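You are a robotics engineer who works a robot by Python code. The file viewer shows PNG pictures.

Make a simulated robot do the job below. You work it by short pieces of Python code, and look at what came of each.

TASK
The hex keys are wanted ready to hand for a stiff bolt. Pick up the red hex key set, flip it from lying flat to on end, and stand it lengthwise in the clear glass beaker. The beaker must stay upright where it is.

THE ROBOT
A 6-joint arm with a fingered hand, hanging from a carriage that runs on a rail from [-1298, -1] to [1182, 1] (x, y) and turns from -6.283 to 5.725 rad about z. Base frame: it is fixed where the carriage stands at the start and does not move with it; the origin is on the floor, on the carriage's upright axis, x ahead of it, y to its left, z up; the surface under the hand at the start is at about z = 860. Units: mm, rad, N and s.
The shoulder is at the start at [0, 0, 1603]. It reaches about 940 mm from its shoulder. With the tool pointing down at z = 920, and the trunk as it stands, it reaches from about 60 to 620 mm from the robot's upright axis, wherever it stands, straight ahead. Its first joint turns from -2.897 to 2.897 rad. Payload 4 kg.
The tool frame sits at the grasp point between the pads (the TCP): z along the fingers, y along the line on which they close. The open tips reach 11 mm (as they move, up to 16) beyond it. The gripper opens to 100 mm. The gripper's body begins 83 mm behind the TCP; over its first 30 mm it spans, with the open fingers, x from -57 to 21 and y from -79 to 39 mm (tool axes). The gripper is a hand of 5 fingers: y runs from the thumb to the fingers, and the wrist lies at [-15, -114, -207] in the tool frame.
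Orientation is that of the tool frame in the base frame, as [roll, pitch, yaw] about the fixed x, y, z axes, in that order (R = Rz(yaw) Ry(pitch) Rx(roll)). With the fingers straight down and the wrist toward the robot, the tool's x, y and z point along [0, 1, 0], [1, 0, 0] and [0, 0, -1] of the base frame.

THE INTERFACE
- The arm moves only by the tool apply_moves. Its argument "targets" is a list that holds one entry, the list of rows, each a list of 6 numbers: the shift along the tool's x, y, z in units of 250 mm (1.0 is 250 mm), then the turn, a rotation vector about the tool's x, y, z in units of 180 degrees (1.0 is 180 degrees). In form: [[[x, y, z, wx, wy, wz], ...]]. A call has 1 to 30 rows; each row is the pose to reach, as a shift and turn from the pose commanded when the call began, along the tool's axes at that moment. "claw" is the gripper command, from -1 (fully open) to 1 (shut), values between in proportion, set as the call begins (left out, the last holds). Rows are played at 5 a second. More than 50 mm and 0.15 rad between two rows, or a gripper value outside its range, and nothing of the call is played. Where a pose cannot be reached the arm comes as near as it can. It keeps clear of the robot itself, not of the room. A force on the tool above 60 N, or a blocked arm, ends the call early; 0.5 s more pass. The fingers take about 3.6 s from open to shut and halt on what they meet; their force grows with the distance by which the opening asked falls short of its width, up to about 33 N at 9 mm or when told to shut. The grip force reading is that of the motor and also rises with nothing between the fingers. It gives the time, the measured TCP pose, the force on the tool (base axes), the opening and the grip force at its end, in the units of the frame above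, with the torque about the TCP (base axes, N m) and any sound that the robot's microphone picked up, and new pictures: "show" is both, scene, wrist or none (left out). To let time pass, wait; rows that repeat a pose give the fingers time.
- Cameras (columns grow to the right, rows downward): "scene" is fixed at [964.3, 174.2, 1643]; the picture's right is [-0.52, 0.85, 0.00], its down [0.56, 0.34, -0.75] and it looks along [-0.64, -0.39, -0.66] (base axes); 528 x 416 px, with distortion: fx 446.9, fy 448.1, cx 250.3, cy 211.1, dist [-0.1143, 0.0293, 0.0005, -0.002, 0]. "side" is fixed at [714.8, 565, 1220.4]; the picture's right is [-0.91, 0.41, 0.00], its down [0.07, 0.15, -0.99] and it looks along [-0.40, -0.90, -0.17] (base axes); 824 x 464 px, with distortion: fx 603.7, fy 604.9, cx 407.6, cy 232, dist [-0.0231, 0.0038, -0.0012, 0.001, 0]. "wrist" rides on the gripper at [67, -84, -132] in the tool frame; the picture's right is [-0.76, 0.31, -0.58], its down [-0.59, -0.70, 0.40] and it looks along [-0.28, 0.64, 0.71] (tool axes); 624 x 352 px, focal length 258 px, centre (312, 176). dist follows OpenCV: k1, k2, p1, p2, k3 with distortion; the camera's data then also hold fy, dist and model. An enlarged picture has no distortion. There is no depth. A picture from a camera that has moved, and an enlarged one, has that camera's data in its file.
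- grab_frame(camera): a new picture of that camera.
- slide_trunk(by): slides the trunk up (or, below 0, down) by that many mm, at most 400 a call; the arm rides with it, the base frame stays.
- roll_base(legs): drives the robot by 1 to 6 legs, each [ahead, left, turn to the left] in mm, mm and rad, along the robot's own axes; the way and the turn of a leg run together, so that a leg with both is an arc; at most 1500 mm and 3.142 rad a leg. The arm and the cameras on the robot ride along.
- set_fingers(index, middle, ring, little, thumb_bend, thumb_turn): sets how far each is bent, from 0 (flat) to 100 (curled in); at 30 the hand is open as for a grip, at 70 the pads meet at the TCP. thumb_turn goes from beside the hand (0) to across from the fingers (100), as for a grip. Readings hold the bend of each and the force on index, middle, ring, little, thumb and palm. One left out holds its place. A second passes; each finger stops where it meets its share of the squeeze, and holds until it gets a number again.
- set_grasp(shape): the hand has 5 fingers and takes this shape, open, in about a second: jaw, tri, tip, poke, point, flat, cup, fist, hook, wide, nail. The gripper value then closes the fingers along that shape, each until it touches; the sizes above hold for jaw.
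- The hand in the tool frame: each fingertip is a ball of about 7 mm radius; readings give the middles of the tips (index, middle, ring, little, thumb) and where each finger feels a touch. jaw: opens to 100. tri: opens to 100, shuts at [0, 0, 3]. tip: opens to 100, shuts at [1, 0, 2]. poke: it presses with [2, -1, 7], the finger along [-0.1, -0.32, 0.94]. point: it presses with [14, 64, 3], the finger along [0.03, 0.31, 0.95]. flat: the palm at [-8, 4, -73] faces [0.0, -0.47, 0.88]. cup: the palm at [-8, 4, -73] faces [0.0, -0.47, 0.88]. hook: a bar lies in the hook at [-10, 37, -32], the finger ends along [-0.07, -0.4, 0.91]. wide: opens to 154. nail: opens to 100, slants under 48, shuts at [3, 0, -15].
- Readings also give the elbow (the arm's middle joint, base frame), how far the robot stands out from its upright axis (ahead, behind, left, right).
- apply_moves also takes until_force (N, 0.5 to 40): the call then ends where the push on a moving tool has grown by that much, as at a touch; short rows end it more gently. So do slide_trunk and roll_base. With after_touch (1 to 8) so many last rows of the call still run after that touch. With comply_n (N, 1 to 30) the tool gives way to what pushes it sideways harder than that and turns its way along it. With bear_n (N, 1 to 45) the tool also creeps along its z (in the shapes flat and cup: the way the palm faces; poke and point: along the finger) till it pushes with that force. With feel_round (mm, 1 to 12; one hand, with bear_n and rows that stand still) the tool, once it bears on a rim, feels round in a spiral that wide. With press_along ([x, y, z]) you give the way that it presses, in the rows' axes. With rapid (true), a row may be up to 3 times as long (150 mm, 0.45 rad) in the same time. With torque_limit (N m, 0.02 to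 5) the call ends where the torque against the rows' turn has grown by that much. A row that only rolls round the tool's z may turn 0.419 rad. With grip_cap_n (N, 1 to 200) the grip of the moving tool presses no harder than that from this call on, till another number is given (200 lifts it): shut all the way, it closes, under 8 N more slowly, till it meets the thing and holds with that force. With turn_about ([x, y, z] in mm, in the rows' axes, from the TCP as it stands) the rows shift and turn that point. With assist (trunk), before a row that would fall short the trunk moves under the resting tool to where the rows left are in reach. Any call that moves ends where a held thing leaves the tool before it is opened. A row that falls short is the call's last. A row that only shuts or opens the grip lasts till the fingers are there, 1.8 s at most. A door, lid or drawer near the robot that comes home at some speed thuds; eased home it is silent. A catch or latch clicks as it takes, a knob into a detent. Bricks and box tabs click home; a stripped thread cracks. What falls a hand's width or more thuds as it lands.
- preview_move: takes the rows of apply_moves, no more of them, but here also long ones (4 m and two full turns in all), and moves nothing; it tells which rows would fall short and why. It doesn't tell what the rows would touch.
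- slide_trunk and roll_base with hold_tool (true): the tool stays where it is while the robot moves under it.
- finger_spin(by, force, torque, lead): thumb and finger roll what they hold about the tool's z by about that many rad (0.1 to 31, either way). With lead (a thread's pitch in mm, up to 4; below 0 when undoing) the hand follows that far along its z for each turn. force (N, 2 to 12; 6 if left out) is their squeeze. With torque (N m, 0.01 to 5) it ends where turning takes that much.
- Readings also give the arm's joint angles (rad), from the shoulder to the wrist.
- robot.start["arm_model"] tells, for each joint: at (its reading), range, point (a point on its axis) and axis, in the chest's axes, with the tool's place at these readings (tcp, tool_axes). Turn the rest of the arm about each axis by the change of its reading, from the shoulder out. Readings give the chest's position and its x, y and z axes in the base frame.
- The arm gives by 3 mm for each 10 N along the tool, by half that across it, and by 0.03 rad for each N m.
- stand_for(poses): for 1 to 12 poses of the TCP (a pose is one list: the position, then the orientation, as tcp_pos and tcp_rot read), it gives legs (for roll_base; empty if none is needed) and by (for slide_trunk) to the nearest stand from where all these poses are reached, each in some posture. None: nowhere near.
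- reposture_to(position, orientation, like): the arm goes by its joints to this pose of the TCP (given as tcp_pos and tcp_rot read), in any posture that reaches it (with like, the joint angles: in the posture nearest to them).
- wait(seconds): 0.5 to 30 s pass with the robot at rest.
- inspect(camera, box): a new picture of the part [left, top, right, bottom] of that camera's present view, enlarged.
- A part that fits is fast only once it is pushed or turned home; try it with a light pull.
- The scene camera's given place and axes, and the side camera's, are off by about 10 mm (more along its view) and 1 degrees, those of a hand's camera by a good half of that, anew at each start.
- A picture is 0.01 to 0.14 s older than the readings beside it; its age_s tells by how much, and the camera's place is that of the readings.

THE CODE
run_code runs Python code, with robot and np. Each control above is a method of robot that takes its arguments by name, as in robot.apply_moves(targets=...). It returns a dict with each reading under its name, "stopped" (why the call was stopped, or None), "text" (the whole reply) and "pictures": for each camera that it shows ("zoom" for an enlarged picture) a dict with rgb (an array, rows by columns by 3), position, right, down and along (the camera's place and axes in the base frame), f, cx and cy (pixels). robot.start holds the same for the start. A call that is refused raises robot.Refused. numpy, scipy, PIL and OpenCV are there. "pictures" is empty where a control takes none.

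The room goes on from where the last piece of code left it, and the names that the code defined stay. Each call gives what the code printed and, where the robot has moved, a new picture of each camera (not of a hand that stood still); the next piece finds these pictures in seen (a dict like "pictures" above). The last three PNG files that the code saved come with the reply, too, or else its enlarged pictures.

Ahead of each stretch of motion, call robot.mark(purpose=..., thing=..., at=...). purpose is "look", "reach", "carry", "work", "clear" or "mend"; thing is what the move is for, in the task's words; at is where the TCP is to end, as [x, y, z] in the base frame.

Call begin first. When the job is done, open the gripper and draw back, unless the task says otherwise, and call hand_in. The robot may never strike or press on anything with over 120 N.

Request:
begin()

```text
The code runs in /workdir/runs/start0.
time_s: 0.0
tcp_pos: [287.1, -577.1, 1235.2]
tcp_rot: [-3.142, 0.0, 1.573]
wrist_force: [0.5, -0.8, 0.6]
ft_torque: [0.01, -0.02, -0.03]
finger_gap: 99.9
finger_force: 0.0
shape: jaw
bend: [30.0, 30.0, 30.0, 30.0, 30.0, 98.0]
finger forces: [0.1, 0.0, 0.0, 0.0, 0.0, 0.0]
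fingertips: [[5.9, 54.3, 0.3], [-10.8, 57.5, 3.9], [-28.1, 56.4, 0.5], [-42.7, 53.7, -20.6], [0.0, -57.7, 3.1]]
joint angles: [1.414, 1.122, 0.0, 0.463, -1.431, -0.927, 0.024]
elbow: [55.9, -347.2, 1476.1]
trunk travel left (down, up): [-556.0, 44.0]
robot x, y, heading: [-0.5, 4.1, -0.002]
stands out: [358.0, 94.0, 94.0, 639.0]
chest position: [-0.2, -0.4, 1602.1]
chest axes: [[1.0, 0.0, 0.0], [0.0, 1.0, 0.0], [0.0, 0.0, 1.0]]
at 0 s; pictures: scene, wrist, side
```

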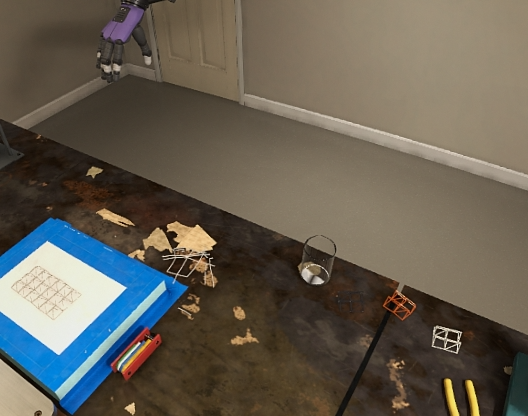

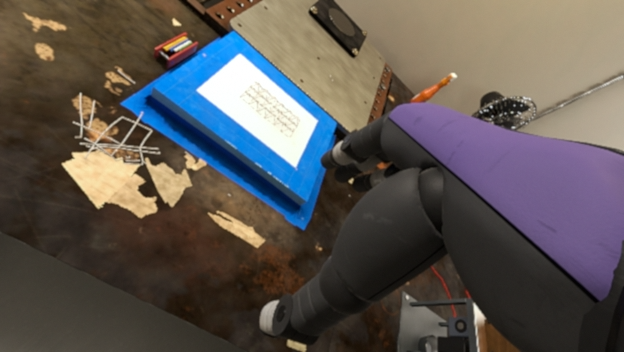

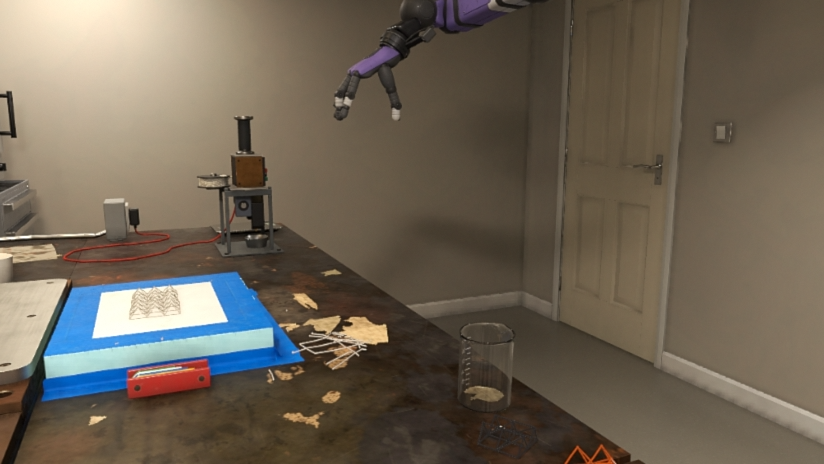

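```python
import json
from PIL import Image
print(robot.start.keys())
print(robot.start["arm_model"])
for k,v in robot.start["pictures"].items():
    print(k,{a:b for a,b in v.items() if a!='rgb'})
z1=robot.inspect(camera="scene",box=[95,315,175,395])['pictures']['zoom']
z2=robot.inspect(camera="side",box=[110,340,230,415])['pictures']['zoom']
z3=robot.inspect(camera="wrist",box=[135,15,220,80])['pictures']['zoom']
for z in (z1,z2,z3): print({a:b for a,b in z.items() if a!='rgb'},z['rgb'].shape)
```

```text
dict_keys(['stopped', 'text', 'time_s', 'tcp_pos', 'tcp_rot', 'wrist_force', 'ft_torque', 'finger_gap', 'finger_force', 'shape', 'bend', 'finger forces', 'fingertips', 'joint angles', 'elbow', 'trunk travel left (down, up)', 'robot x, y, heading', 'stands out', 'chest position', 'chest axes', 'pictures', 'arm_model'])
{'at': [1.41302, 1.12242, 0.0, 0.46269, -1.43187, -0.92747, 0.02374], 'range': [[-2.86234, 2.86234], [-1.15192, 2.16421], [0.0, 0.0], [0.03491, 2.56563], [-1.46608, 1.46608], [-2.00713, 2.00713], [-3.00197, 3.00197]], 'point': [[0.0, 0.0, 102.8], [0.0, 0.0, 0.0], [15.8, -99.1, -48.2], [55.1, -346.4, -127.1], [94.5, -593.5, -161.0], [172.6, -592.0, -160.8], [214.7, -592.0, -216.7]], 'axis': [[0.0, 0.0, -1.0], [-0.9876, -0.1572, 0.0], [0.0, 0.0, 0.0], [-0.9876, -0.1572, 0.0], [0.0023, -0.0142, -0.9999], [0.0189, -0.9997, 0.0143], [0.6016, 0.0, -0.7988]], 'slides': [False, False, False, False, False, False, False], 'tcp': [286.7, -577.0, -367.8], 'tool_axes': [[0.0, 1.0, 0.0], [1.0, 0.0, -0.0003], [-0.0003, 0.0, -1.0]]}
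scene {'position': array([ 964.3,  174.2, 1643. ]), 'right': array([-0.5205,  0.8539,  0.    ]), 'down': array([ 0.5619,  0.3425, -0.753 ]), 'along': array([-0.643 , -0.3919, -0.658 ]), 'f': 446.9, 'cx': 250.3, 'cy': 211.1, 'fy': 448.1, 'dist': array([-0.1143,  0.0293,  0.0005, -0.002 ,  0.    ]), 'model': 'radial', 'age_s': 0.076}
wrist {'position': array([ 201.7, -510.7, 1367.4]), 'right': array([ 0.3069, -0.7566,  0.5774]), 'down': array([-0.7021, -0.5896, -0.3994]), 'along': array([ 0.6425, -0.2829, -0.7121]), 'f': 258.0, 'cx': 312.0, 'cy': 176.0, 'age_s': 0.032}
side {'position': array([ 714.8,  565. , 1220.4]), 'right': array([-0.9123,  0.4096,  0.    ]), 'down': array([ 0.0676,  0.1506, -0.9863]), 'along': array([-0.4039, -0.8998, -0.165 ]), 'f': 603.7, 'cx': 407.6, 'cy': 232.0, 'fy': 604.9, 'dist': array([-0.0231,  0.0038, -0.0012,  0.001 ,  0.    ]), 'model': 'radial', 'age_s': 0.11}
{'position': array([ 964.3,  174.2, 1643. ]), 'right': array([-0.5205,  0.8539,  0.    ]), 'down': array([ 0.5619,  0.3425, -0.753 ]), 'along': array([-0.643 , -0.3919, -0.658 ]), 'f': 2210.9, 'cx': 847.2, 'cy': -517.2, 'age_s': 0.076} (419, 528, 3)
{'position': array([ 714.8,  565. , 1220.4]), 'right': array([-0.9123,  0.4096,  0.    ]), 'down': array([ 0.0676,  0.1506, -0.9863]), 'along': array([-0.4039, -0.8998, -0.165 ]), 'f': 3638.9, 'cx': 1855.2, 'cy': -652.7, 'age_s': 0.11} (460, 824, 3)
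{'position': array([ 201.7, -510.7, 1367.4]), 'right': array([ 0.3069, -0.7566,  0.5774]), 'down': array([-0.7021, -0.5896, -0.3994]), 'along': array([ 0.6425, -0.2829, -0.7121]), 'f': 1397.3, 'cx': 1040.4, 'cy': 871.9, 'age_s': 0.032} (352, 624, 3)
at 0 s; pictures: 002_zoom.png, 003_zoom.png, 004_zoom.png
```

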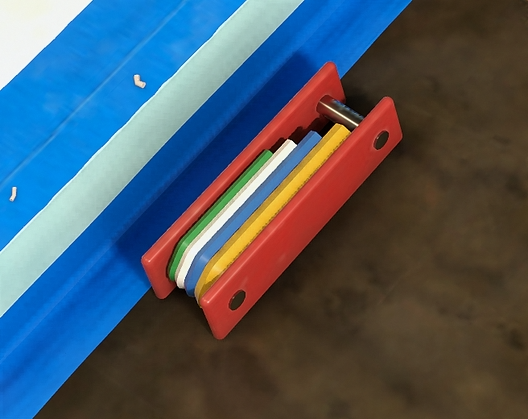

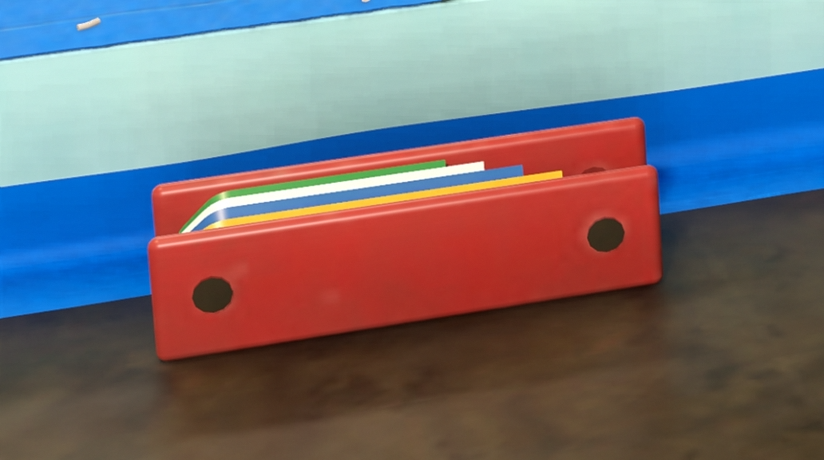

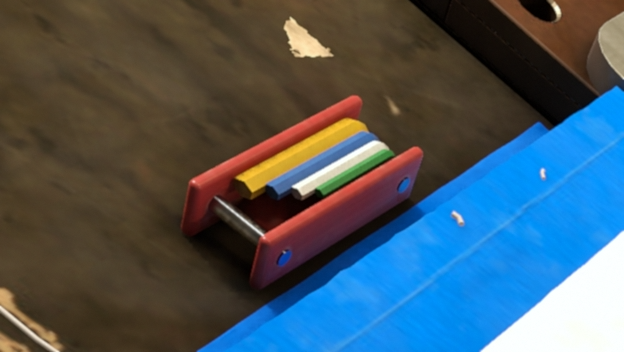

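```python
b1=robot.inspect(camera="scene",box=[278,220,358,300])['pictures']['zoom']
b2=robot.inspect(camera="side",box=[420,310,560,420])['pictures']['zoom']
b3=robot.inspect(camera="side",box=[300,0,480,135])['pictures']['zoom']
import cv2
def ray(c,u,v):
    if 'dist' in c:
        K=np.array([[c['f'],0,c['cx']],[0,c['fy'],c['cy']],[0,0,1]])
        x,y=cv2.undistortPoints(np.array([[[u,v]]],float),K,np.array(c['dist']))[0,0]
    else: x,y=(u-c['cx'])/c['f'],(v-c['cy'])/c['f']
    d=c['right']*x+c['down']*y+c['along']
    return np.array(c['position'],float),d/np.linalg.norm(d)
def tri(*obs):
    A=np.zeros((3,3));b=np.zeros(3);rs=[ray(*o) for o in obs]
    for p,d in rs:
        M=np.eye(3)-np.outer(d,d);A+=M;b+=M@p
    X=np.linalg.solve(A,b)
    return X.round(1),[round(float(np.linalg.norm(np.cross(X-p,d))),1) for p,d in rs]
def onz(c,u,v,z):
    p,d=ray(c,u,v);return (p+d*(z-p[2])/d[2]).round(1)
def proj(c,X):
    X=np.atleast_2d(X)-c['position'];P=np.stack([X@c['right'],X@c['down'],X@c['along']],1)
    if 'dist' in c:
        K=np.array([[c['f'],0,c['cx']],[0,c['fy'],c['cy']],[0,0,1]])
        return cv2.projectPoints(P,np.zeros(3),np.zeros(3),K,np.array(c['dist']))[0][:,0]
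    return np.stack([P[:,0]/P[:,2]*c['f']+c['cx'],P[:,1]/P[:,2]*c['f']+c['cy']],1)
print('near +x top',tri((z1,202,302),(z2,151,240),(z3,358,96)))
print('near -x top',tri((z1,389,97),(z2,655,166),(z3,192,181)))
print('far +x top',tri((z1,143,259),(z2,155,186),(z3,419,147)))
print('far -x top',tri((z1,331,61),(z2,642,118),(z3,263,238)))
print('near -x bot',tri((z1,402,138),(z2,661,283),(z3,184,235)))
print('near +x bot',tri((z1,220,340),(z2,160,360)))
```

```text
near +x top (array([ 742.1, -248.7,  897.1]), [12.8, 9.4, 8.8])
near -x top (array([ 640.4, -246.7,  897.5]), [12.7, 9.1, 8.7])
far +x top (array([ 741.2, -279.3,  897.6]), [13.1, 9.6, 8.8])
far -x top (array([ 639.6, -277.5,  897.5]), [13.0, 9.3, 8.7])
near -x bot (array([ 640.2, -246.8,  869.2]), [14.0, 9.6, 9.5])
near +x bot (array([ 744.6, -223. ,  890.3]), [0.2, 0.2])
at 0 s; pictures: 005_zoom.png, 006_zoom.png, 007_zoom.png
```

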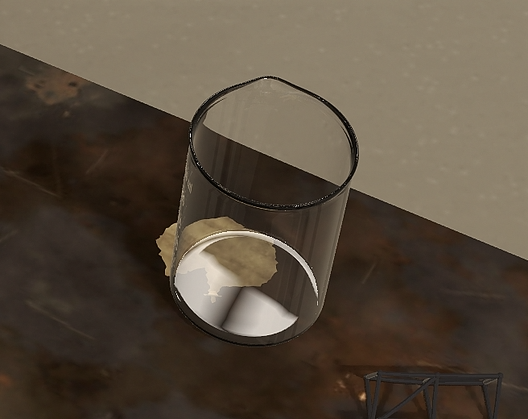

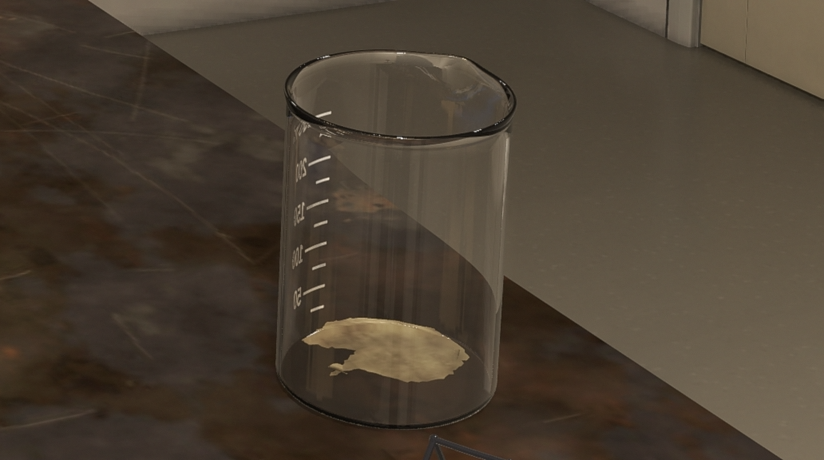

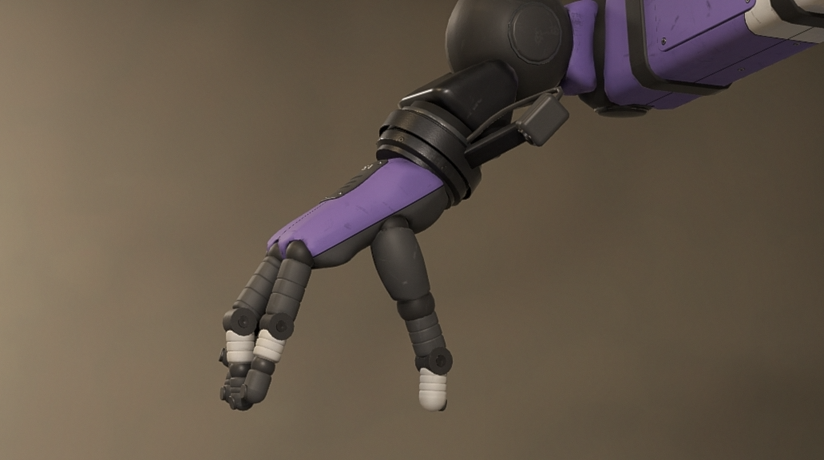

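```python
h1=robot.inspect(camera="scene",box=[80,10,170,95])['pictures']['zoom']
h2=robot.inspect(camera="side",box=[315,65,425,130])['pictures']['zoom']
h3=robot.inspect(camera="wrist",box=[230,120,430,352])['pictures']['zoom']
from scipy.spatial.transform import Rotation as Rot
def Rof(r): return Rot.from_euler('xyz',r['tcp_rot']).as_matrix()
s=robot.start
tips0=np.array(s['tcp_pos'])+np.array(s['fingertips'])@Rof(s).T
print(tips0)
for h in (h1,h2,h3): print(proj(h,tips0).round(0),h['f'])
```

```text
[[ 341.38698419 -571.08035471 1234.92211893]
 [ 344.62524391 -587.77325918 1231.32342274]
 [ 343.56198522 -605.07564426 1234.72297438]
 [ 340.88557061 -619.68157767 1255.82187279]
 [ 229.40140766 -577.22714905 1232.07649637]]
[[189. 320.]
 [160. 322.]
 [134. 306.]
 [106. 255.]
 [343. 243.]] 2046.6
[[224. 412.]
 [195. 426.]
 [179. 414.]
 [171. 339.]
 [591. 424.]] 4265.2
[[308.  66.]
 [329.  84.]
 [355. 102.]
 [404. 107.]
 [228. 302.]] 391.5
at 0 s; pictures: 008_zoom.png, 009_zoom.png, 010_zoom.png
```

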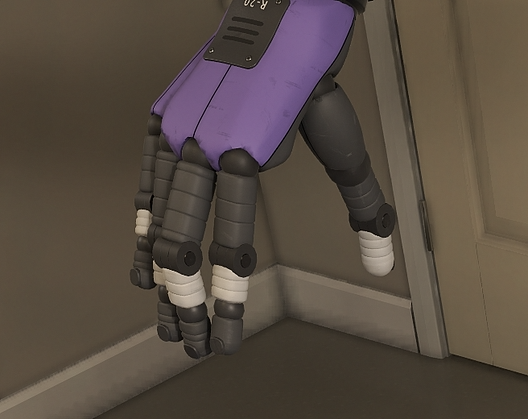

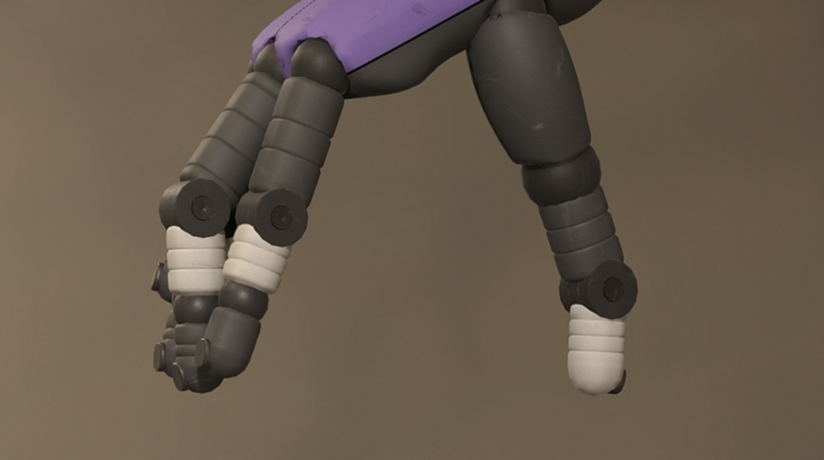

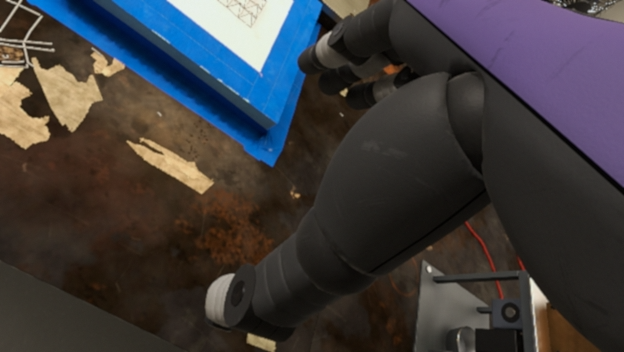

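```python
p1=robot.inspect(camera="scene",box=[0,200,230,385])['pictures']['zoom']
p2=robot.inspect(camera="side",box=[30,250,330,420])['pictures']['zoom']
p3=robot.inspect(camera="wrist",box=[100,20,360,235])['pictures']['zoom']
def show(c,name,k=2,pts=None):
    im=cv2.resize(np.ascontiguousarray(c['rgb']),None,fx=k,fy=k,interpolation=cv2.INTER_CUBIC)
    if pts is not None:
        for u,v in proj(c,np.array(pts,float)):
            if abs(u)<1e4 and abs(v)<1e4: cv2.circle(im,(int((u+.5)*k),int((v+.5)*k)),2,(0,255,0),-1)
    Image.fromarray(im).save(name)
show(p1,'a.png');show(p2,'b.png');show(p3,'c.png')
```

```text
at 0 s; pictures: a.png, b.png, c.png
```

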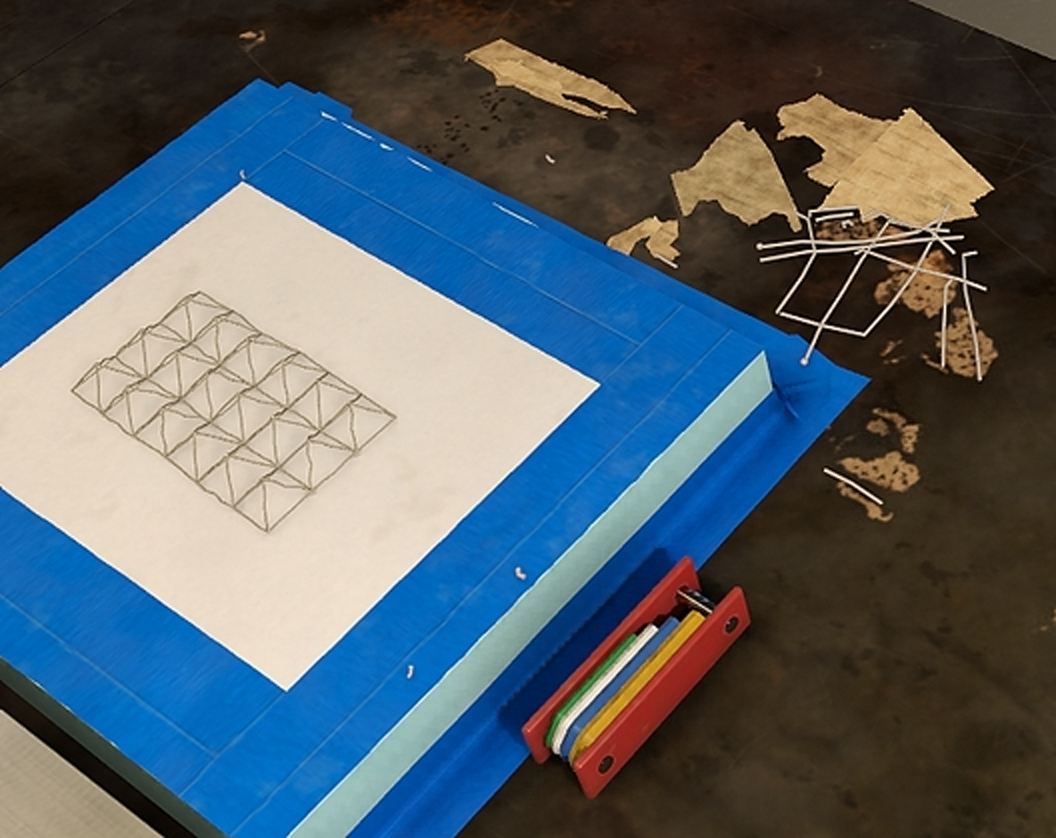

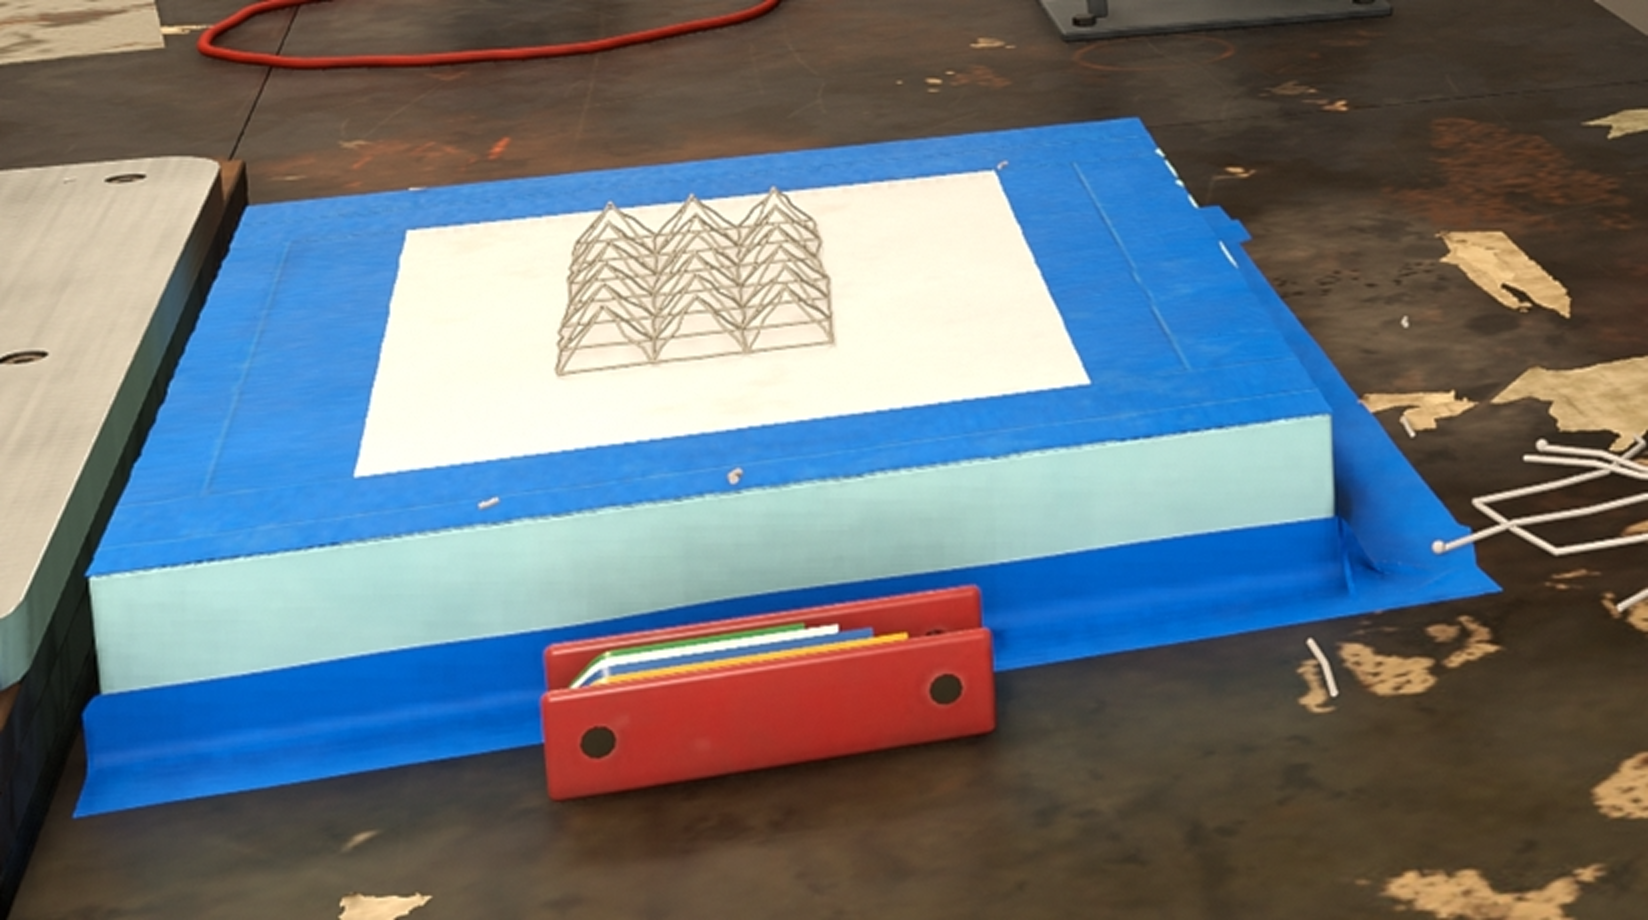

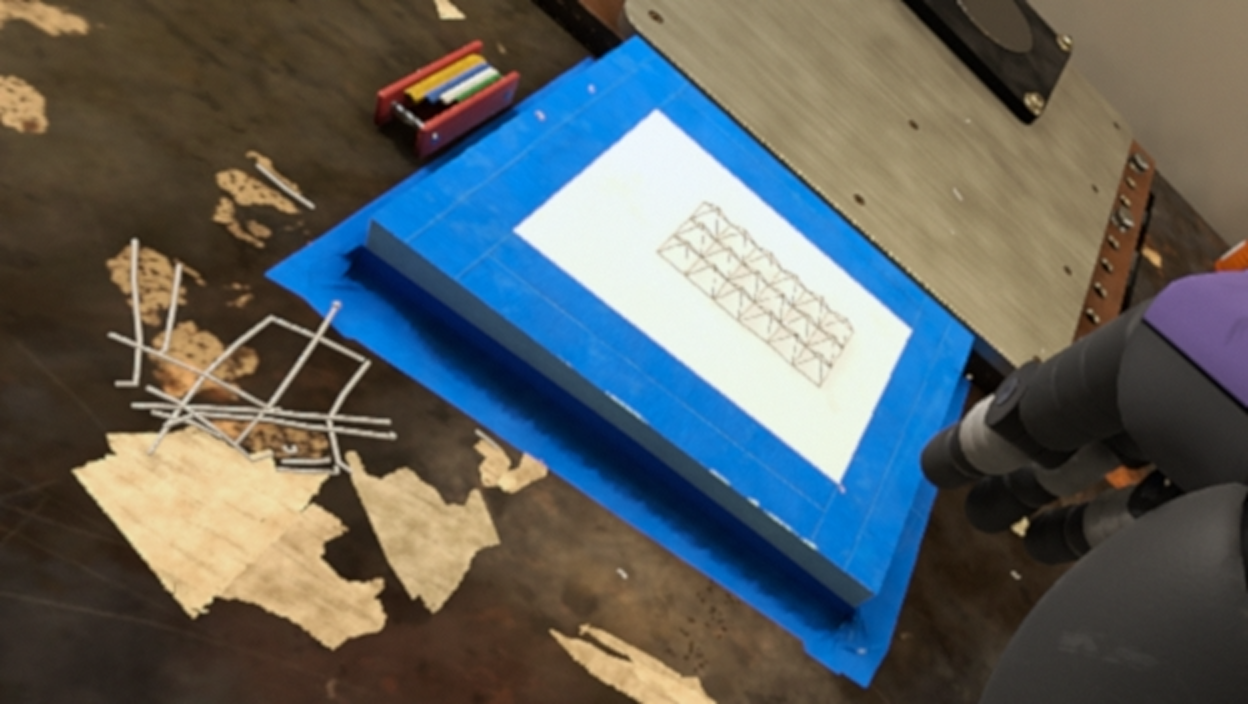

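```python
from scipy.optimize import least_squares
for c in (z1,b1,h1,p1): c['cam']='scene'
for c in (z2,b2,b3,h2,p2): c['cam']='side'
for c in (z3,h3,p3): c['cam']='wrist'
S0=robot.start['pictures']
for k in S0: S0[k]['cam']=k
def hf(c,u,v): return (c,u/2-.25,v/2-.25)
PTS={
'n+t':[(z1,202,302),(z2,151,240),(z3,358,96)],
'n-t':[(z1,389,97),(z2,655,166),(z3,192,181)],
'f+t':[(z1,143,259),(z2,155,186),(z3,419,147)],
'f-t':[(z1,331,61),(z2,642,118),(z3,263,238)],
'n-b':[(z1,402,138),(z2,661,283),(z3,184,235)],
'n+b':[(z1,220,340),(z2,160,360)],
'pap1':[hf(p1,600,384),hf(p2,1090,382),hf(p3,514,231)],
'pap2':[hf(p1,286,690),hf(p2,355,477),hf(p3,657,109)],
'pap3':[hf(p1,243,182),hf(p2,996,171),hf(p3,839,484)],
'pap4':[hf(p2,407,230),hf(p3,912,331)],
'slab1':[hf(p1,764,351),hf(p2,1330,415),hf(p3,372,220)],
'slab2':[hf(p2,88,577),hf(p3,637,35)],
'slab3':[hf(p1,259,78),hf(p2,1138,118),hf(p3,874,595)],
'tape1':[hf(p1,871,379),hf(p2,1502,591),hf(p3,265,274)],
'tape2':[hf(p2,73,817),hf(p3,590,58)],
'cr1':[hf(p1,520,573),hf(p2,735,476),hf(p3,541,116)],
'cr2':[hf(p1,410,672),hf(p2,488,503),hf(p3,591,89)],
'cr3':[hf(p1,549,159),hf(p2,1405,322),hf(p3,622,573)],
'ball':[hf(p1,805,361),hf(p2,1439,547),hf(p3,336,305)],
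'ball2':[hf(p1,760,246),hf(p2,1542,444),hf(p3,393,436)],
'st1':[hf(p1,825,470),hf(p2,1311,640),hf(p3,313,206)],
'st2':[hf(p1,881,503),hf(p2,1334,695),hf(p3,257,165)],
'tp':[hf(p1,636,112),hf(p2,1569,317),hf(p3,550,630)],
}
KN=[(h1,378,262,tips0[4]),(h1,227,340,tips0[0]),(h1,197,343,tips0[1]),(h1,170,328,tips0[2]),(h1,143,276,tips0[3]),
(h2,595,367,tips0[4]),(h2,226,354,tips0[0]),(h2,198,368,tips0[1]),
(*hf(p3,948,461),tips0[0]),(*hf(p3,994,505),tips0[1]),(*hf(p3,1052,536),tips0[2]),(h3,226,300,tips0[4])]
CAMS=['scene','side','wrist']
def corr(c,par=None):
    par=PAR if par is None else par
    i=CAMS.index(c['cam']);q=par[6*i:6*i+6]
    B=np.stack([c['right'],c['down'],c['along']],1)
    B2=B@Rot.from_rotvec(q[3:]).as_matrix()
    d=dict(c);d['position']=c['position']+B@q[:3];d['right'],d['down'],d['along']=B2.T
    return d
PLANES={'top':['pap1','pap2','pap3','pap4','slab1','slab2','slab3'],'tab':['n-b','n+b','tape1','tape2','tp'],'set':['n+t','n-t','f+t','f-t']}
def BA():
    names=list(PTS)
    x0=np.concatenate([np.zeros(18)]+[tri(*PTS[n])[0] for n in names])
    def res(x):
        r=[];cache={}
        def C(c):
            if id(c) not in cache: cache[id(c)]=corr(c,x)
            return cache[id(c)]
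        X=dict(zip(names,x[18:].reshape(-1,3)))
        for n in names:
            for c,u,v in PTS[n]:
                dist=np.linalg.norm(X[n]-c['position'])
                r+=list((proj(C(c),X[n])[0]-[u,v])/c['f']*dist/0.6)
        for c,u,v,P in KN:
            dist=np.linalg.norm(P-c['position'])
            r+=list((proj(C(c),P)[0]-[u,v])/c['f']*dist/1.3)
        for i in range(3):
            k=1 if i<2 else .6
            r+=list(x[6*i:6*i+3]/(np.array([7,7,12])*k))+list(x[6*i+3:6*i+6]/(0.012*k))
        for pl in PLANES.values():
            zz=np.array([X[n][2] for n in pl]);r+=list((zz-zz.mean())/0.6)
        r.append((np.mean([X[n][2] for n in PLANES['tab']])-860)/4)
        return np.array(r)
    o=least_squares(res,x0,x_scale=np.r_[np.tile([1,1,1,.001,.001,.001],3),np.ones(len(x0)-18)])
    cov=np.linalg.inv(o.jac.T@o.jac)
    print('rms',np.sqrt(np.mean(o.fun**2)),'max',np.abs(o.fun).max());print(o.x[:18].reshape(3,6).round(4))
    sd=np.sqrt(np.diag(cov))[18:].reshape(-1,3)
    X=dict(zip(names,o.x[18:].reshape(-1,3)))
    for n,s_ in zip(names,sd): print(n,X[n].round(1),s_.round(1))
    return o.x[:18],X
np.set_printoptions(suppress=True,linewidth=150)
PAR,X=BA()
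```

```text
rms 0.49371515329753485 max 1.5283975440019943
[[ 1.2125 -5.5881 -3.8008 -0.001  -0.0183  0.0068]
 [-0.7503  5.4141  5.9592 -0.0075  0.0008 -0.0045]
 [ 0.1028  1.4253  1.4507 -0.0013 -0.0027  0.002 ]]
n+t [ 744.  -256.7  890.6] [2.4 2.4 1.7]
n-t [ 641.5 -254.6  891.1] [2.1 2.2 1.7]
f+t [ 743.3 -287.5  890.9] [2.4 2.3 1.7]
f-t [ 640.9 -285.6  891.1] [2.  2.1 1.7]
n-b [ 641.5 -254.9  862.8] [2.1 2.2 1.8]
n+b [ 744.  -255.4  863.6] [2.5 2.5 1.9]
pap1 [ 598.9 -375.4  913.4] [1.7 1.7 1.6]
pap2 [ 789.6 -373.2  913.4] [2.5 2.2 1.7]
pap3 [ 596.3 -642.7  912.8] [1.6 1.6 1.6]
pap4 [ 788.8 -639.3  912.7] [2.4 2.1 1.7]
slab1 [ 540.4 -322.2  912.3] [1.6 1.8 1.6]
slab2 [ 845.1 -321.2  913.3] [2.8 2.5 1.7]
slab3 [ 535.7 -703.2  913.1] [1.4 1.6 1.6]
tape1 [ 499.2 -293.8  863.7] [1.6 1.8 1.8]
tape2 [ 848.9 -294.   862.9] [2.8 2.6 1.9]
cr1 [ 696.9 -329.8  914.7] [2.1 2.1 1.6]
cr2 [ 756.2 -334.2  914.1] [2.4 2.2 1.7]
cr3 [ 466.9 -555.9  864.3] [1.1 1.3 1.8]
ball [ 508.4 -330.   865.5] [1.5 1.7 1.8]
ball2 [ 457.6 -403.9  865.8] [1.3 1.4 1.8]
st1 [ 556.8 -277.5  865. ] [1.8 2.  1.8]
st2 [ 557.9 -241.4  864.2] [1.8 2.1 1.8]
tp [ 410.3 -540.3  863.6] [1.  1.2 1.8]
at 0 s; pictures: none, as the robot has not moved
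```

```python
B1,B2=corr(b1),corr(b2)
rim1=[(189,140),(196,170),(225,198),(280,210),(325,200),(352,175),(358,150),(345,118),(320,97),(205,105)]
rim2=[(286,90),(300,114),(340,132),(400,141),(460,138),(500,126),(517,102),(505,82),(370,50),(320,57),(295,72)]
bot1=[(171,285),(185,316),(215,337),(260,346),(300,335),(320,313)]
bot2=[(277,375),(290,397),(330,418),(390,429),(440,426),(480,411),(496,392)]
th=np.linspace(0,2*np.pi,1440)
def circ(x,y,z,r): return np.stack([x+r*np.cos(th),y+r*np.sin(th),z+0*th],1)
def dd(c,C,pts):
    P=proj(c,C);return [np.min(np.linalg.norm(P-p,axis=1))/c['f']*np.linalg.norm(C[0]-c['position']) for p in pts]
def f(q):
    T=circ(q[0],q[1],q[2],q[3]);Bo=circ(q[0],q[1],q[4],q[5])
    return dd(B1,T,rim1)+dd(B2,T,rim2)+dd(B1,Bo,bot1)+dd(B2,Bo,bot2)
c0=tri((B1,273,147),(B2,401,95));print(c0)
o=least_squares(f,[*c0[0],36,864,34],diff_step=1e-4);print(o.x.round(1),np.round(o.fun,1))
AM=robot.start['arm_model']
q0=np.array(AM['at']);rng=np.array(AM['range']);JP=np.array(AM['point']);JA=np.array(AM['axis'])
def fk(q,full=False):
    R=np.eye(3);t=np.zeros(3);pts=[]
    for i in range(7):
        pts.append(R@JP[i]+t)
        if i==2: continue
        Ri=Rot.from_rotvec(JA[i]/np.linalg.norm(JA[i])*(q[i]-q0[i])).as_matrix()
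        t=R@(JP[i]-Ri@JP[i])+t;R=R@Ri
    out=(R@np.array(AM['tcp'])+t,R@np.array(AM['tool_axes']).T)
    return out+(np.array(pts),) if full else out
print(fk(np.zeros(7),True))
print(robot.start['text'])
show(S0['scene'],'a.png');show(S0['side'],'b.png')
```

```text
(array([324.3, -59.7, 958.8]), [0.7, 0.7])
[323.6 -61.9 958.1  35.8 867.2  33.4] [2.6 0.8 0.9 0.8 0.8 0.4 0.3 0.3 0.4 1.8 2.1 0.5 0.7 1.  1.  0.8 0.  0.9 2.5 2.1 0.3 2.  0.8 0.4 1.  1.5 2.1 1.2 0.9 0.6 0.4 0.3 0.3 0.6]
(array([ -33.285016  ,   15.05684476, -933.00262634]), array([[-0.00013051,  0.79866656, -0.60177387],
       [ 0.99999999,  0.00013258, -0.00004091],
       [ 0.00004711, -0.60177387, -0.79866657]]), array([[   0.        ,    0.        ,  102.8       ],
       [   0.        ,    0.        ,    0.        ],
       [   0.06718911,    0.02556408, -111.3269277 ],
       [  37.51682087,   -0.03457216, -371.18171689],
       [   0.0388232 ,    0.03000186, -620.89230041],
       [   0.08607953,    0.05017782, -699.00694283],
       [   0.09177639,    0.05347423, -768.98708256]]))
time_s: 0.0
tcp_pos: [287.1, -577.1, 1235.2]
tcp_rot: [-3.142, 0.0, 1.573]
wrist_force: [0.5, -0.8, 0.6]
ft_torque: [0.01, -0.02, -0.03]
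finger_gap: 99.9
finger_force: 0.0
shape: jaw
bend: [30.0, 30.0, 30.0, 30.0, 30.0, 98.0]
finger forces: [0.1, 0.0, 0.0, 0.0, 0.0, 0.0]
fingertips: [[5.9, 54.3, 0.3], [-10.8, 57.5, 3.9], [-28.1, 56.4, 0.5], [-42.7, 53.7, -20.6], [0.0, -57.7, 3.1]]
joint angles: [1.414, 1.122, 0.0, 0.463, -1.431, -0.927, 0.024]
elbow: [55.9, -347.2, 1476.1]
trunk travel left (down, up): [-556.0, 44.0]
robot x, y, heading: [-0.5, 4.1, -0.002]
stands out: [358.0, 94.0, 94.0, 639.0]
chest position: [-0.2, -0.4, 1602.1]
chest axes: [[1.0, 0.0, 0.0], [0.0, 1.0, 0.0], [0.0, 0.0, 1.0]]
at 0 s; pictures: a.png, b.png
```

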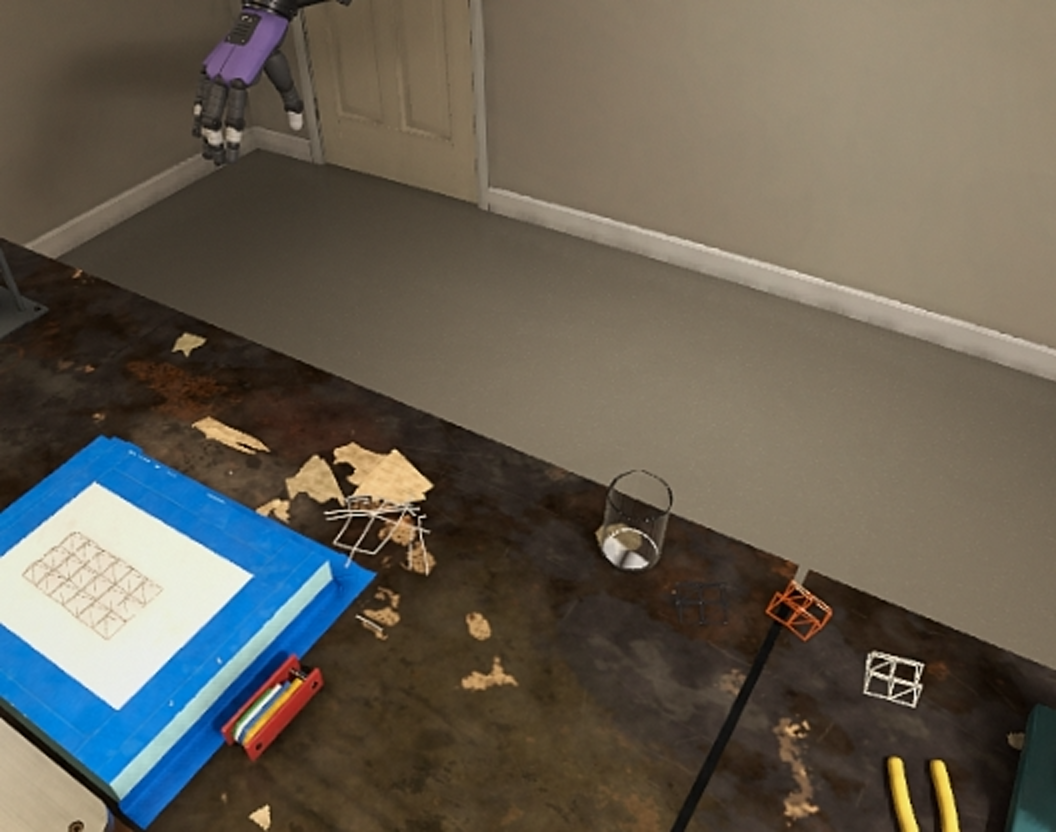

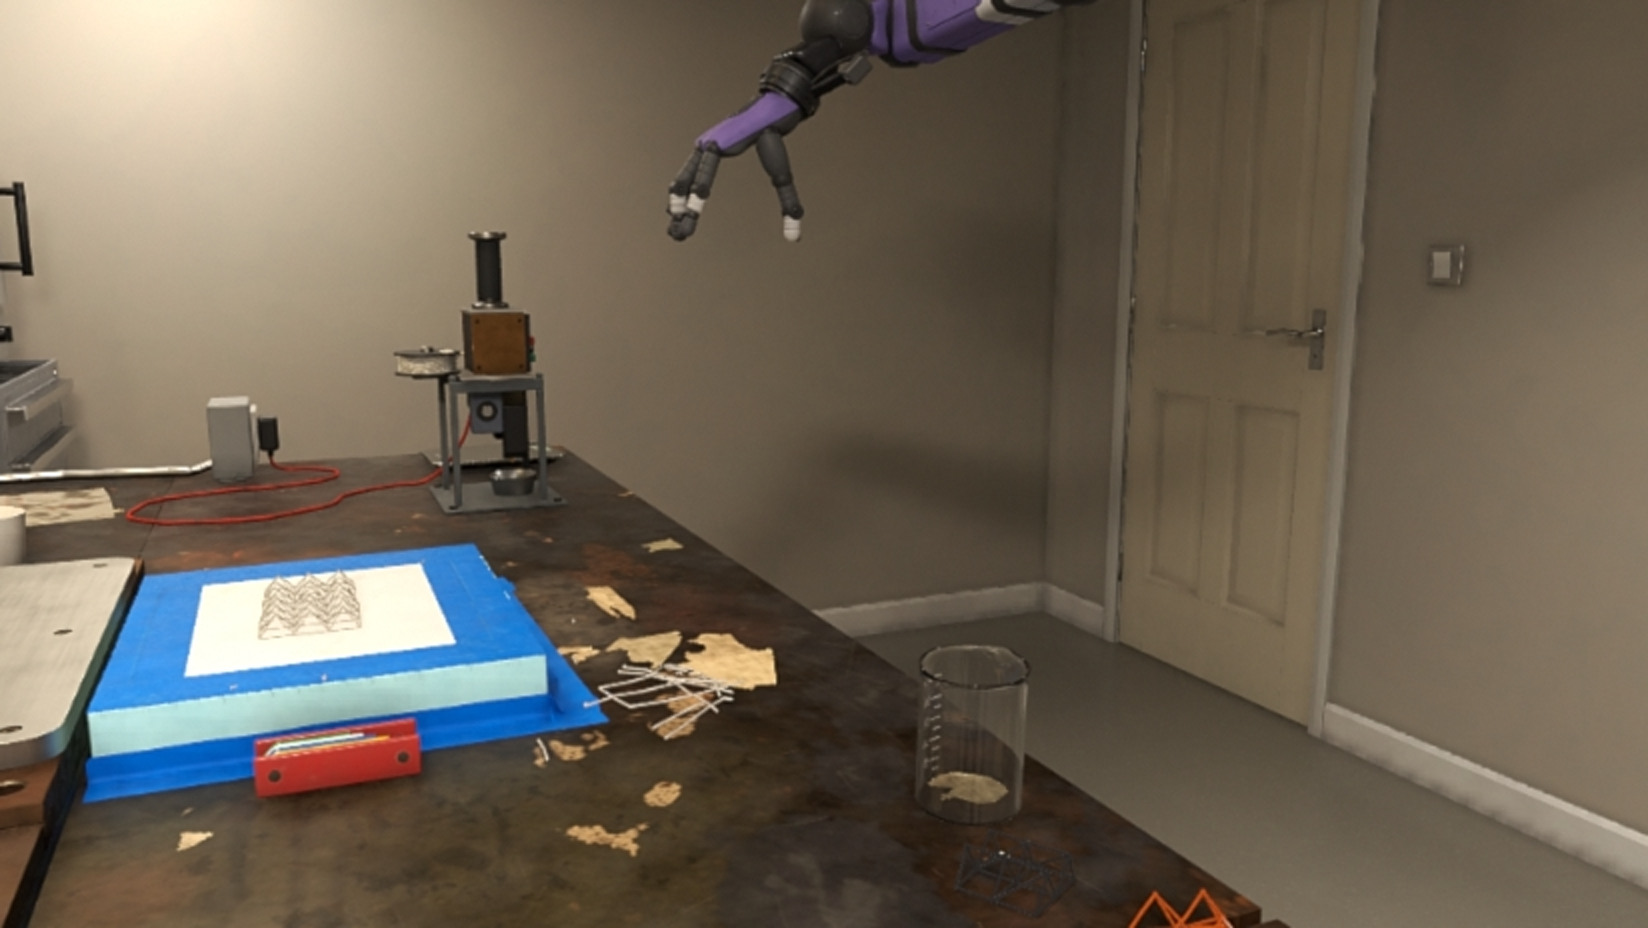

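```python
idx=[0,1,3,4,5,6]
def ik(p,R,sh,qi):
    def r(x):
        q=np.zeros(7);q[idx]=x;pp,RR=fk(q)
        return np.r_[(pp+sh-p)/200,Rot.from_matrix(RR@R.T).as_rotvec()]
    o=least_squares(r,np.clip(qi[idx],rng[idx,0]+1e-3,rng[idx,1]-1e-3),bounds=(rng[idx,0],rng[idx,1]),max_nfev=40)
    q=np.zeros(7);q[idx]=o.x
    return q,np.linalg.norm(o.fun),np.min(np.minimum(o.x-rng[idx,0],rng[idx,1]-o.x))
def Ry_(a): return Rot.from_euler('y',a,degrees=True).as_matrix()
def Rz_(a): return Rot.from_euler('z',a,degrees=True).as_matrix()
Rd=np.array([[-1,0,0],[0,1,0],[0,0,-1.]]).T
Rg=Rz_(-1.1)@Ry_(42)@Rd; print(Rg.T)
pg=np.array([735,-271,884.]);pp_=np.array([324,-61,960.])
seeds=[np.array([a,b,0,1.2,c,d,e]) for a,b,c,d,e in [(1,0,-.5,-.5,0),(1,0,.5,-.5,-1.5),(2,0,0,-.8,1.5)]]
for cx in (300,450,600,750):
  for dz in (-150,-250,-350):
    sh=np.array([cx,0,1602+dz])
    b=min((ik(pg,Rg,sh,s_) for s_ in seeds),key=lambda t:(round(t[1],3),-t[2]))
    print(cx,dz,'grasp',b[0].round(2),round(b[1],3),round(b[2],2))
    if b[1]<.01:
      for yaw in (0,45,90):
        Rp=Rz_(yaw)@Ry_(42-90)@Rd
        b=min((ik(pp_,Rp,sh,s_) for s_ in seeds),key=lambda t:(round(t[1],3),-t[2]))
        b2_=ik(pp_+[0,0,120],Rp,sh,b[0])
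        print('      place',yaw,b[0].round(2),round(b[1],3),round(b[2],2),'| above',b2_[0].round(2),round(b2_[1],3),round(b2_[2],2))
```

```text
[[-0.74300787  0.01426648  0.66913061]
 [ 0.01919744  0.99981571  0.        ]
 [-0.66900729  0.0128456  -0.74314483]]
300 -150 grasp [ 0.49  0.88  0.    0.38  0.49 -1.91 -2.39] 0.435 0.09
300 -250 grasp [ 0.51  1.08  0.    0.18  0.5  -2.01 -2.38] 0.271 0.0
300 -350 grasp [ 0.51  1.26  0.    0.03  0.45 -2.01 -2.29] 0.257 0.0
450 -150 grasp [ 0.68  0.81  0.    0.28  0.33 -1.99 -2.35] 0.068 0.01
450 -250 grasp [ 0.69  1.03  0.    0.03  0.32 -2.01 -2.31] 0.169 0.0
450 -350 grasp [ 0.68  1.14  0.    0.03  0.24 -2.01 -2.17] 0.535 0.0
600 -150 grasp [ 1.    0.81  0.    0.03 -0.46 -1.93 -1.77] 0.182 0.0
600 -250 grasp [ 0.99 -0.04  0.    1.82 -0.19 -2.01 -2.1 ] 0.87 0.0
600 -350 grasp [ 1.03 -0.22  0.    2.28 -0.23 -2.01 -2.19] 1.134 0.0
750 -150 grasp [ 1.08  0.7   0.    0.03  1.47 -1.42  2.57] 0.384 0.0
750 -250 grasp [ 1.58 -0.28  0.    2.14 -0.68 -2.01 -2.32] 0.813 0.0
750 -350 grasp [ 1.74 -0.42  0.    2.53 -0.76 -2.01 -2.58] 1.0 0.0
at 0 s; pictures: none, as the robot has not moved
```

```python
import time
JAn=JA/np.maximum(np.linalg.norm(JA,axis=1,keepdims=True),1e-9)
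KK=[np.array([[0,-a[2],a[1]],[a[2],0,-a[0]],[-a[1],a[0],0]]) for a in JAn];KK2=[k@k for k in KK]
TCP0=np.array(AM['tcp']);TA=Rot.from_matrix(np.array(AM['tool_axes']).T).as_matrix();I3=np.eye(3)
def fkj(q):
    R=I3;t=np.zeros(3);P=[];A=[]
    for i in idx:
        P.append(R@JP[i]+t);A.append(R@JAn[i])
        a=q[i]-q0[i];Ri=I3+np.sin(a)*KK[i]+(1-np.cos(a))*KK2[i]
        t=R@(JP[i]-Ri@JP[i])+t;R=R@Ri
    p=R@TCP0+t;P=np.array(P);A=np.array(A)
    return p,R@TA,np.vstack([np.cross(A,p-P).T/200,A.T]),P
def ik(p,R,sh,qi,n=60):
    q=qi.astype(float).copy()
    for k in range(n):
        pp,RR,J,_=fkj(q)
        e=np.r_[(p-sh-pp)/200,cv2.Rodrigues(R@RR.T)[0].ravel()];ne=np.linalg.norm(e)
        if ne<1e-3:break
        d=J.T@np.linalg.solve(J@J.T+np.eye(6)*(1e-4+.02*ne*ne),e)
        q[idx]=np.clip(q[idx]+d,rng[idx,0],rng[idx,1])
    return q,ne,np.min(np.minimum(q[idx]-rng[idx,0],rng[idx,1]-q[idx]))
rs=np.random.RandomState(0);SEEDS=[rs.uniform(rng[:,0],rng[:,1])*.8 for _ in range(24)]
def allik(p,R,sh):
    out=[]
    for s_ in SEEDS:
        q,e,m=ik(p,R,sh,s_,40)
        if e<2e-3 and not any(np.abs(q-o_[0]).max()<.1 for o_ in out): out.append((q,m))
    return sorted(out,key=lambda t:-t[1])
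Rc=np.array([[1,0,0],[0,-1,0],[0,0,-1.]]).T
opts={'A':([652,-271,880],Ry_(-35)@Rd),'B':([735,-271,884],Ry_(40)@Rd),'C':([650,-271,884],Ry_(-40)@Rc),'D':([733,-271,880],Ry_(35)@Rc)}
t=time.time()
for n,(p,R) in opts.items():
  for cx in (0,200,400,600,800,1000):
    for dz in (0,-150,-300):
        a=allik(np.array(p,float),R,np.array([cx,0,1602.+dz]))
        if a: print(n,cx,dz,[(q[idx].round(2).tolist(),round(m,2)) for q,m in a[:2]])
print(time.time()-t)
```

```text
A 600 0 [([-1.33, -0.97, 0.75, 0.54, 0.96, -0.13], np.float64(0.19)), ([-1.26, -0.65, 0.07, 1.0, 1.27, 0.35], np.float64(0.04))]
C 0 -150 [([0.23, 0.59, 0.68, 0.54, -0.4, 1.14], np.float64(0.64))]
C 0 -300 [([0.19, 0.54, 1.26, 0.81, -0.82, 0.74], np.float64(0.66))]
C 200 0 [([0.39, 0.15, 0.84, 0.37, -0.13, 1.2], np.float64(0.81)), ([-2.78, -0.91, 0.81, -0.51, -0.68, -1.53], np.float64(0.08))]
C 200 -150 [([0.37, -0.04, 1.58, 0.49, -0.63, 0.97], np.float64(0.98))]
C 200 -300 [([0.29, 0.05, 1.99, 0.93, -1.01, 0.47], np.float64(0.53))]
C 400 0 [([1.03, -0.29, 1.31, -0.14, -0.11, 0.86], np.float64(0.86))]
C 400 -150 [([1.05, -0.46, 1.93, -0.17, -0.56, 0.93], np.float64(0.63))]
C 400 -300 [([1.16, -0.44, 2.39, -0.44, -1.01, 1.15], np.float64(0.18))]
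C 600 0 [([-0.68, -0.82, 1.2, 0.94, -0.21, 2.2], np.float64(0.33)), ([2.52, -0.19, 1.11, -1.19, -0.56, 0.16], np.float64(0.27))]
C 800 0 [([-0.3, -0.82, 0.66, 0.92, 0.41, 2.39], np.float64(0.33))]
D 600 0 [([0.31, 0.1, 0.88, 1.36, -0.75, -0.06], np.float64(0.1)), ([-2.76, -0.98, 1.12, -0.82, 0.11, -2.14], np.float64(0.1))]
D 800 0 [([0.92, -0.33, 1.38, 0.97, -0.48, -0.28], np.float64(0.5)), ([-2.23, -0.86, 1.37, -0.99, -0.51, -2.17], np.float64(0.29))]
D 800 -150 [([0.83, -0.43, 1.99, 1.38, -0.71, -0.84], np.float64(0.09)), ([-1.34, -1.15, 2.0, 1.29, -1.89, 1.29], np.float64(0.0))]
D 1000 0 [([2.42, -0.25, 1.37, -0.16, -0.27, -0.95], np.float64(0.44)), ([-0.58, -0.99, 1.33, 0.59, -1.1, 1.52], np.float64(0.16))]
D 1000 -150 [([2.45, -0.38, 1.96, -0.23, -0.72, -0.86], np.float64(0.42))]
D 1000 -300 [([2.65, -0.25, 2.38, -0.92, -1.17, -0.28], np.float64(0.19))]
9.556175708770752
at 0 s; pictures: none, as the robot has not moved
```

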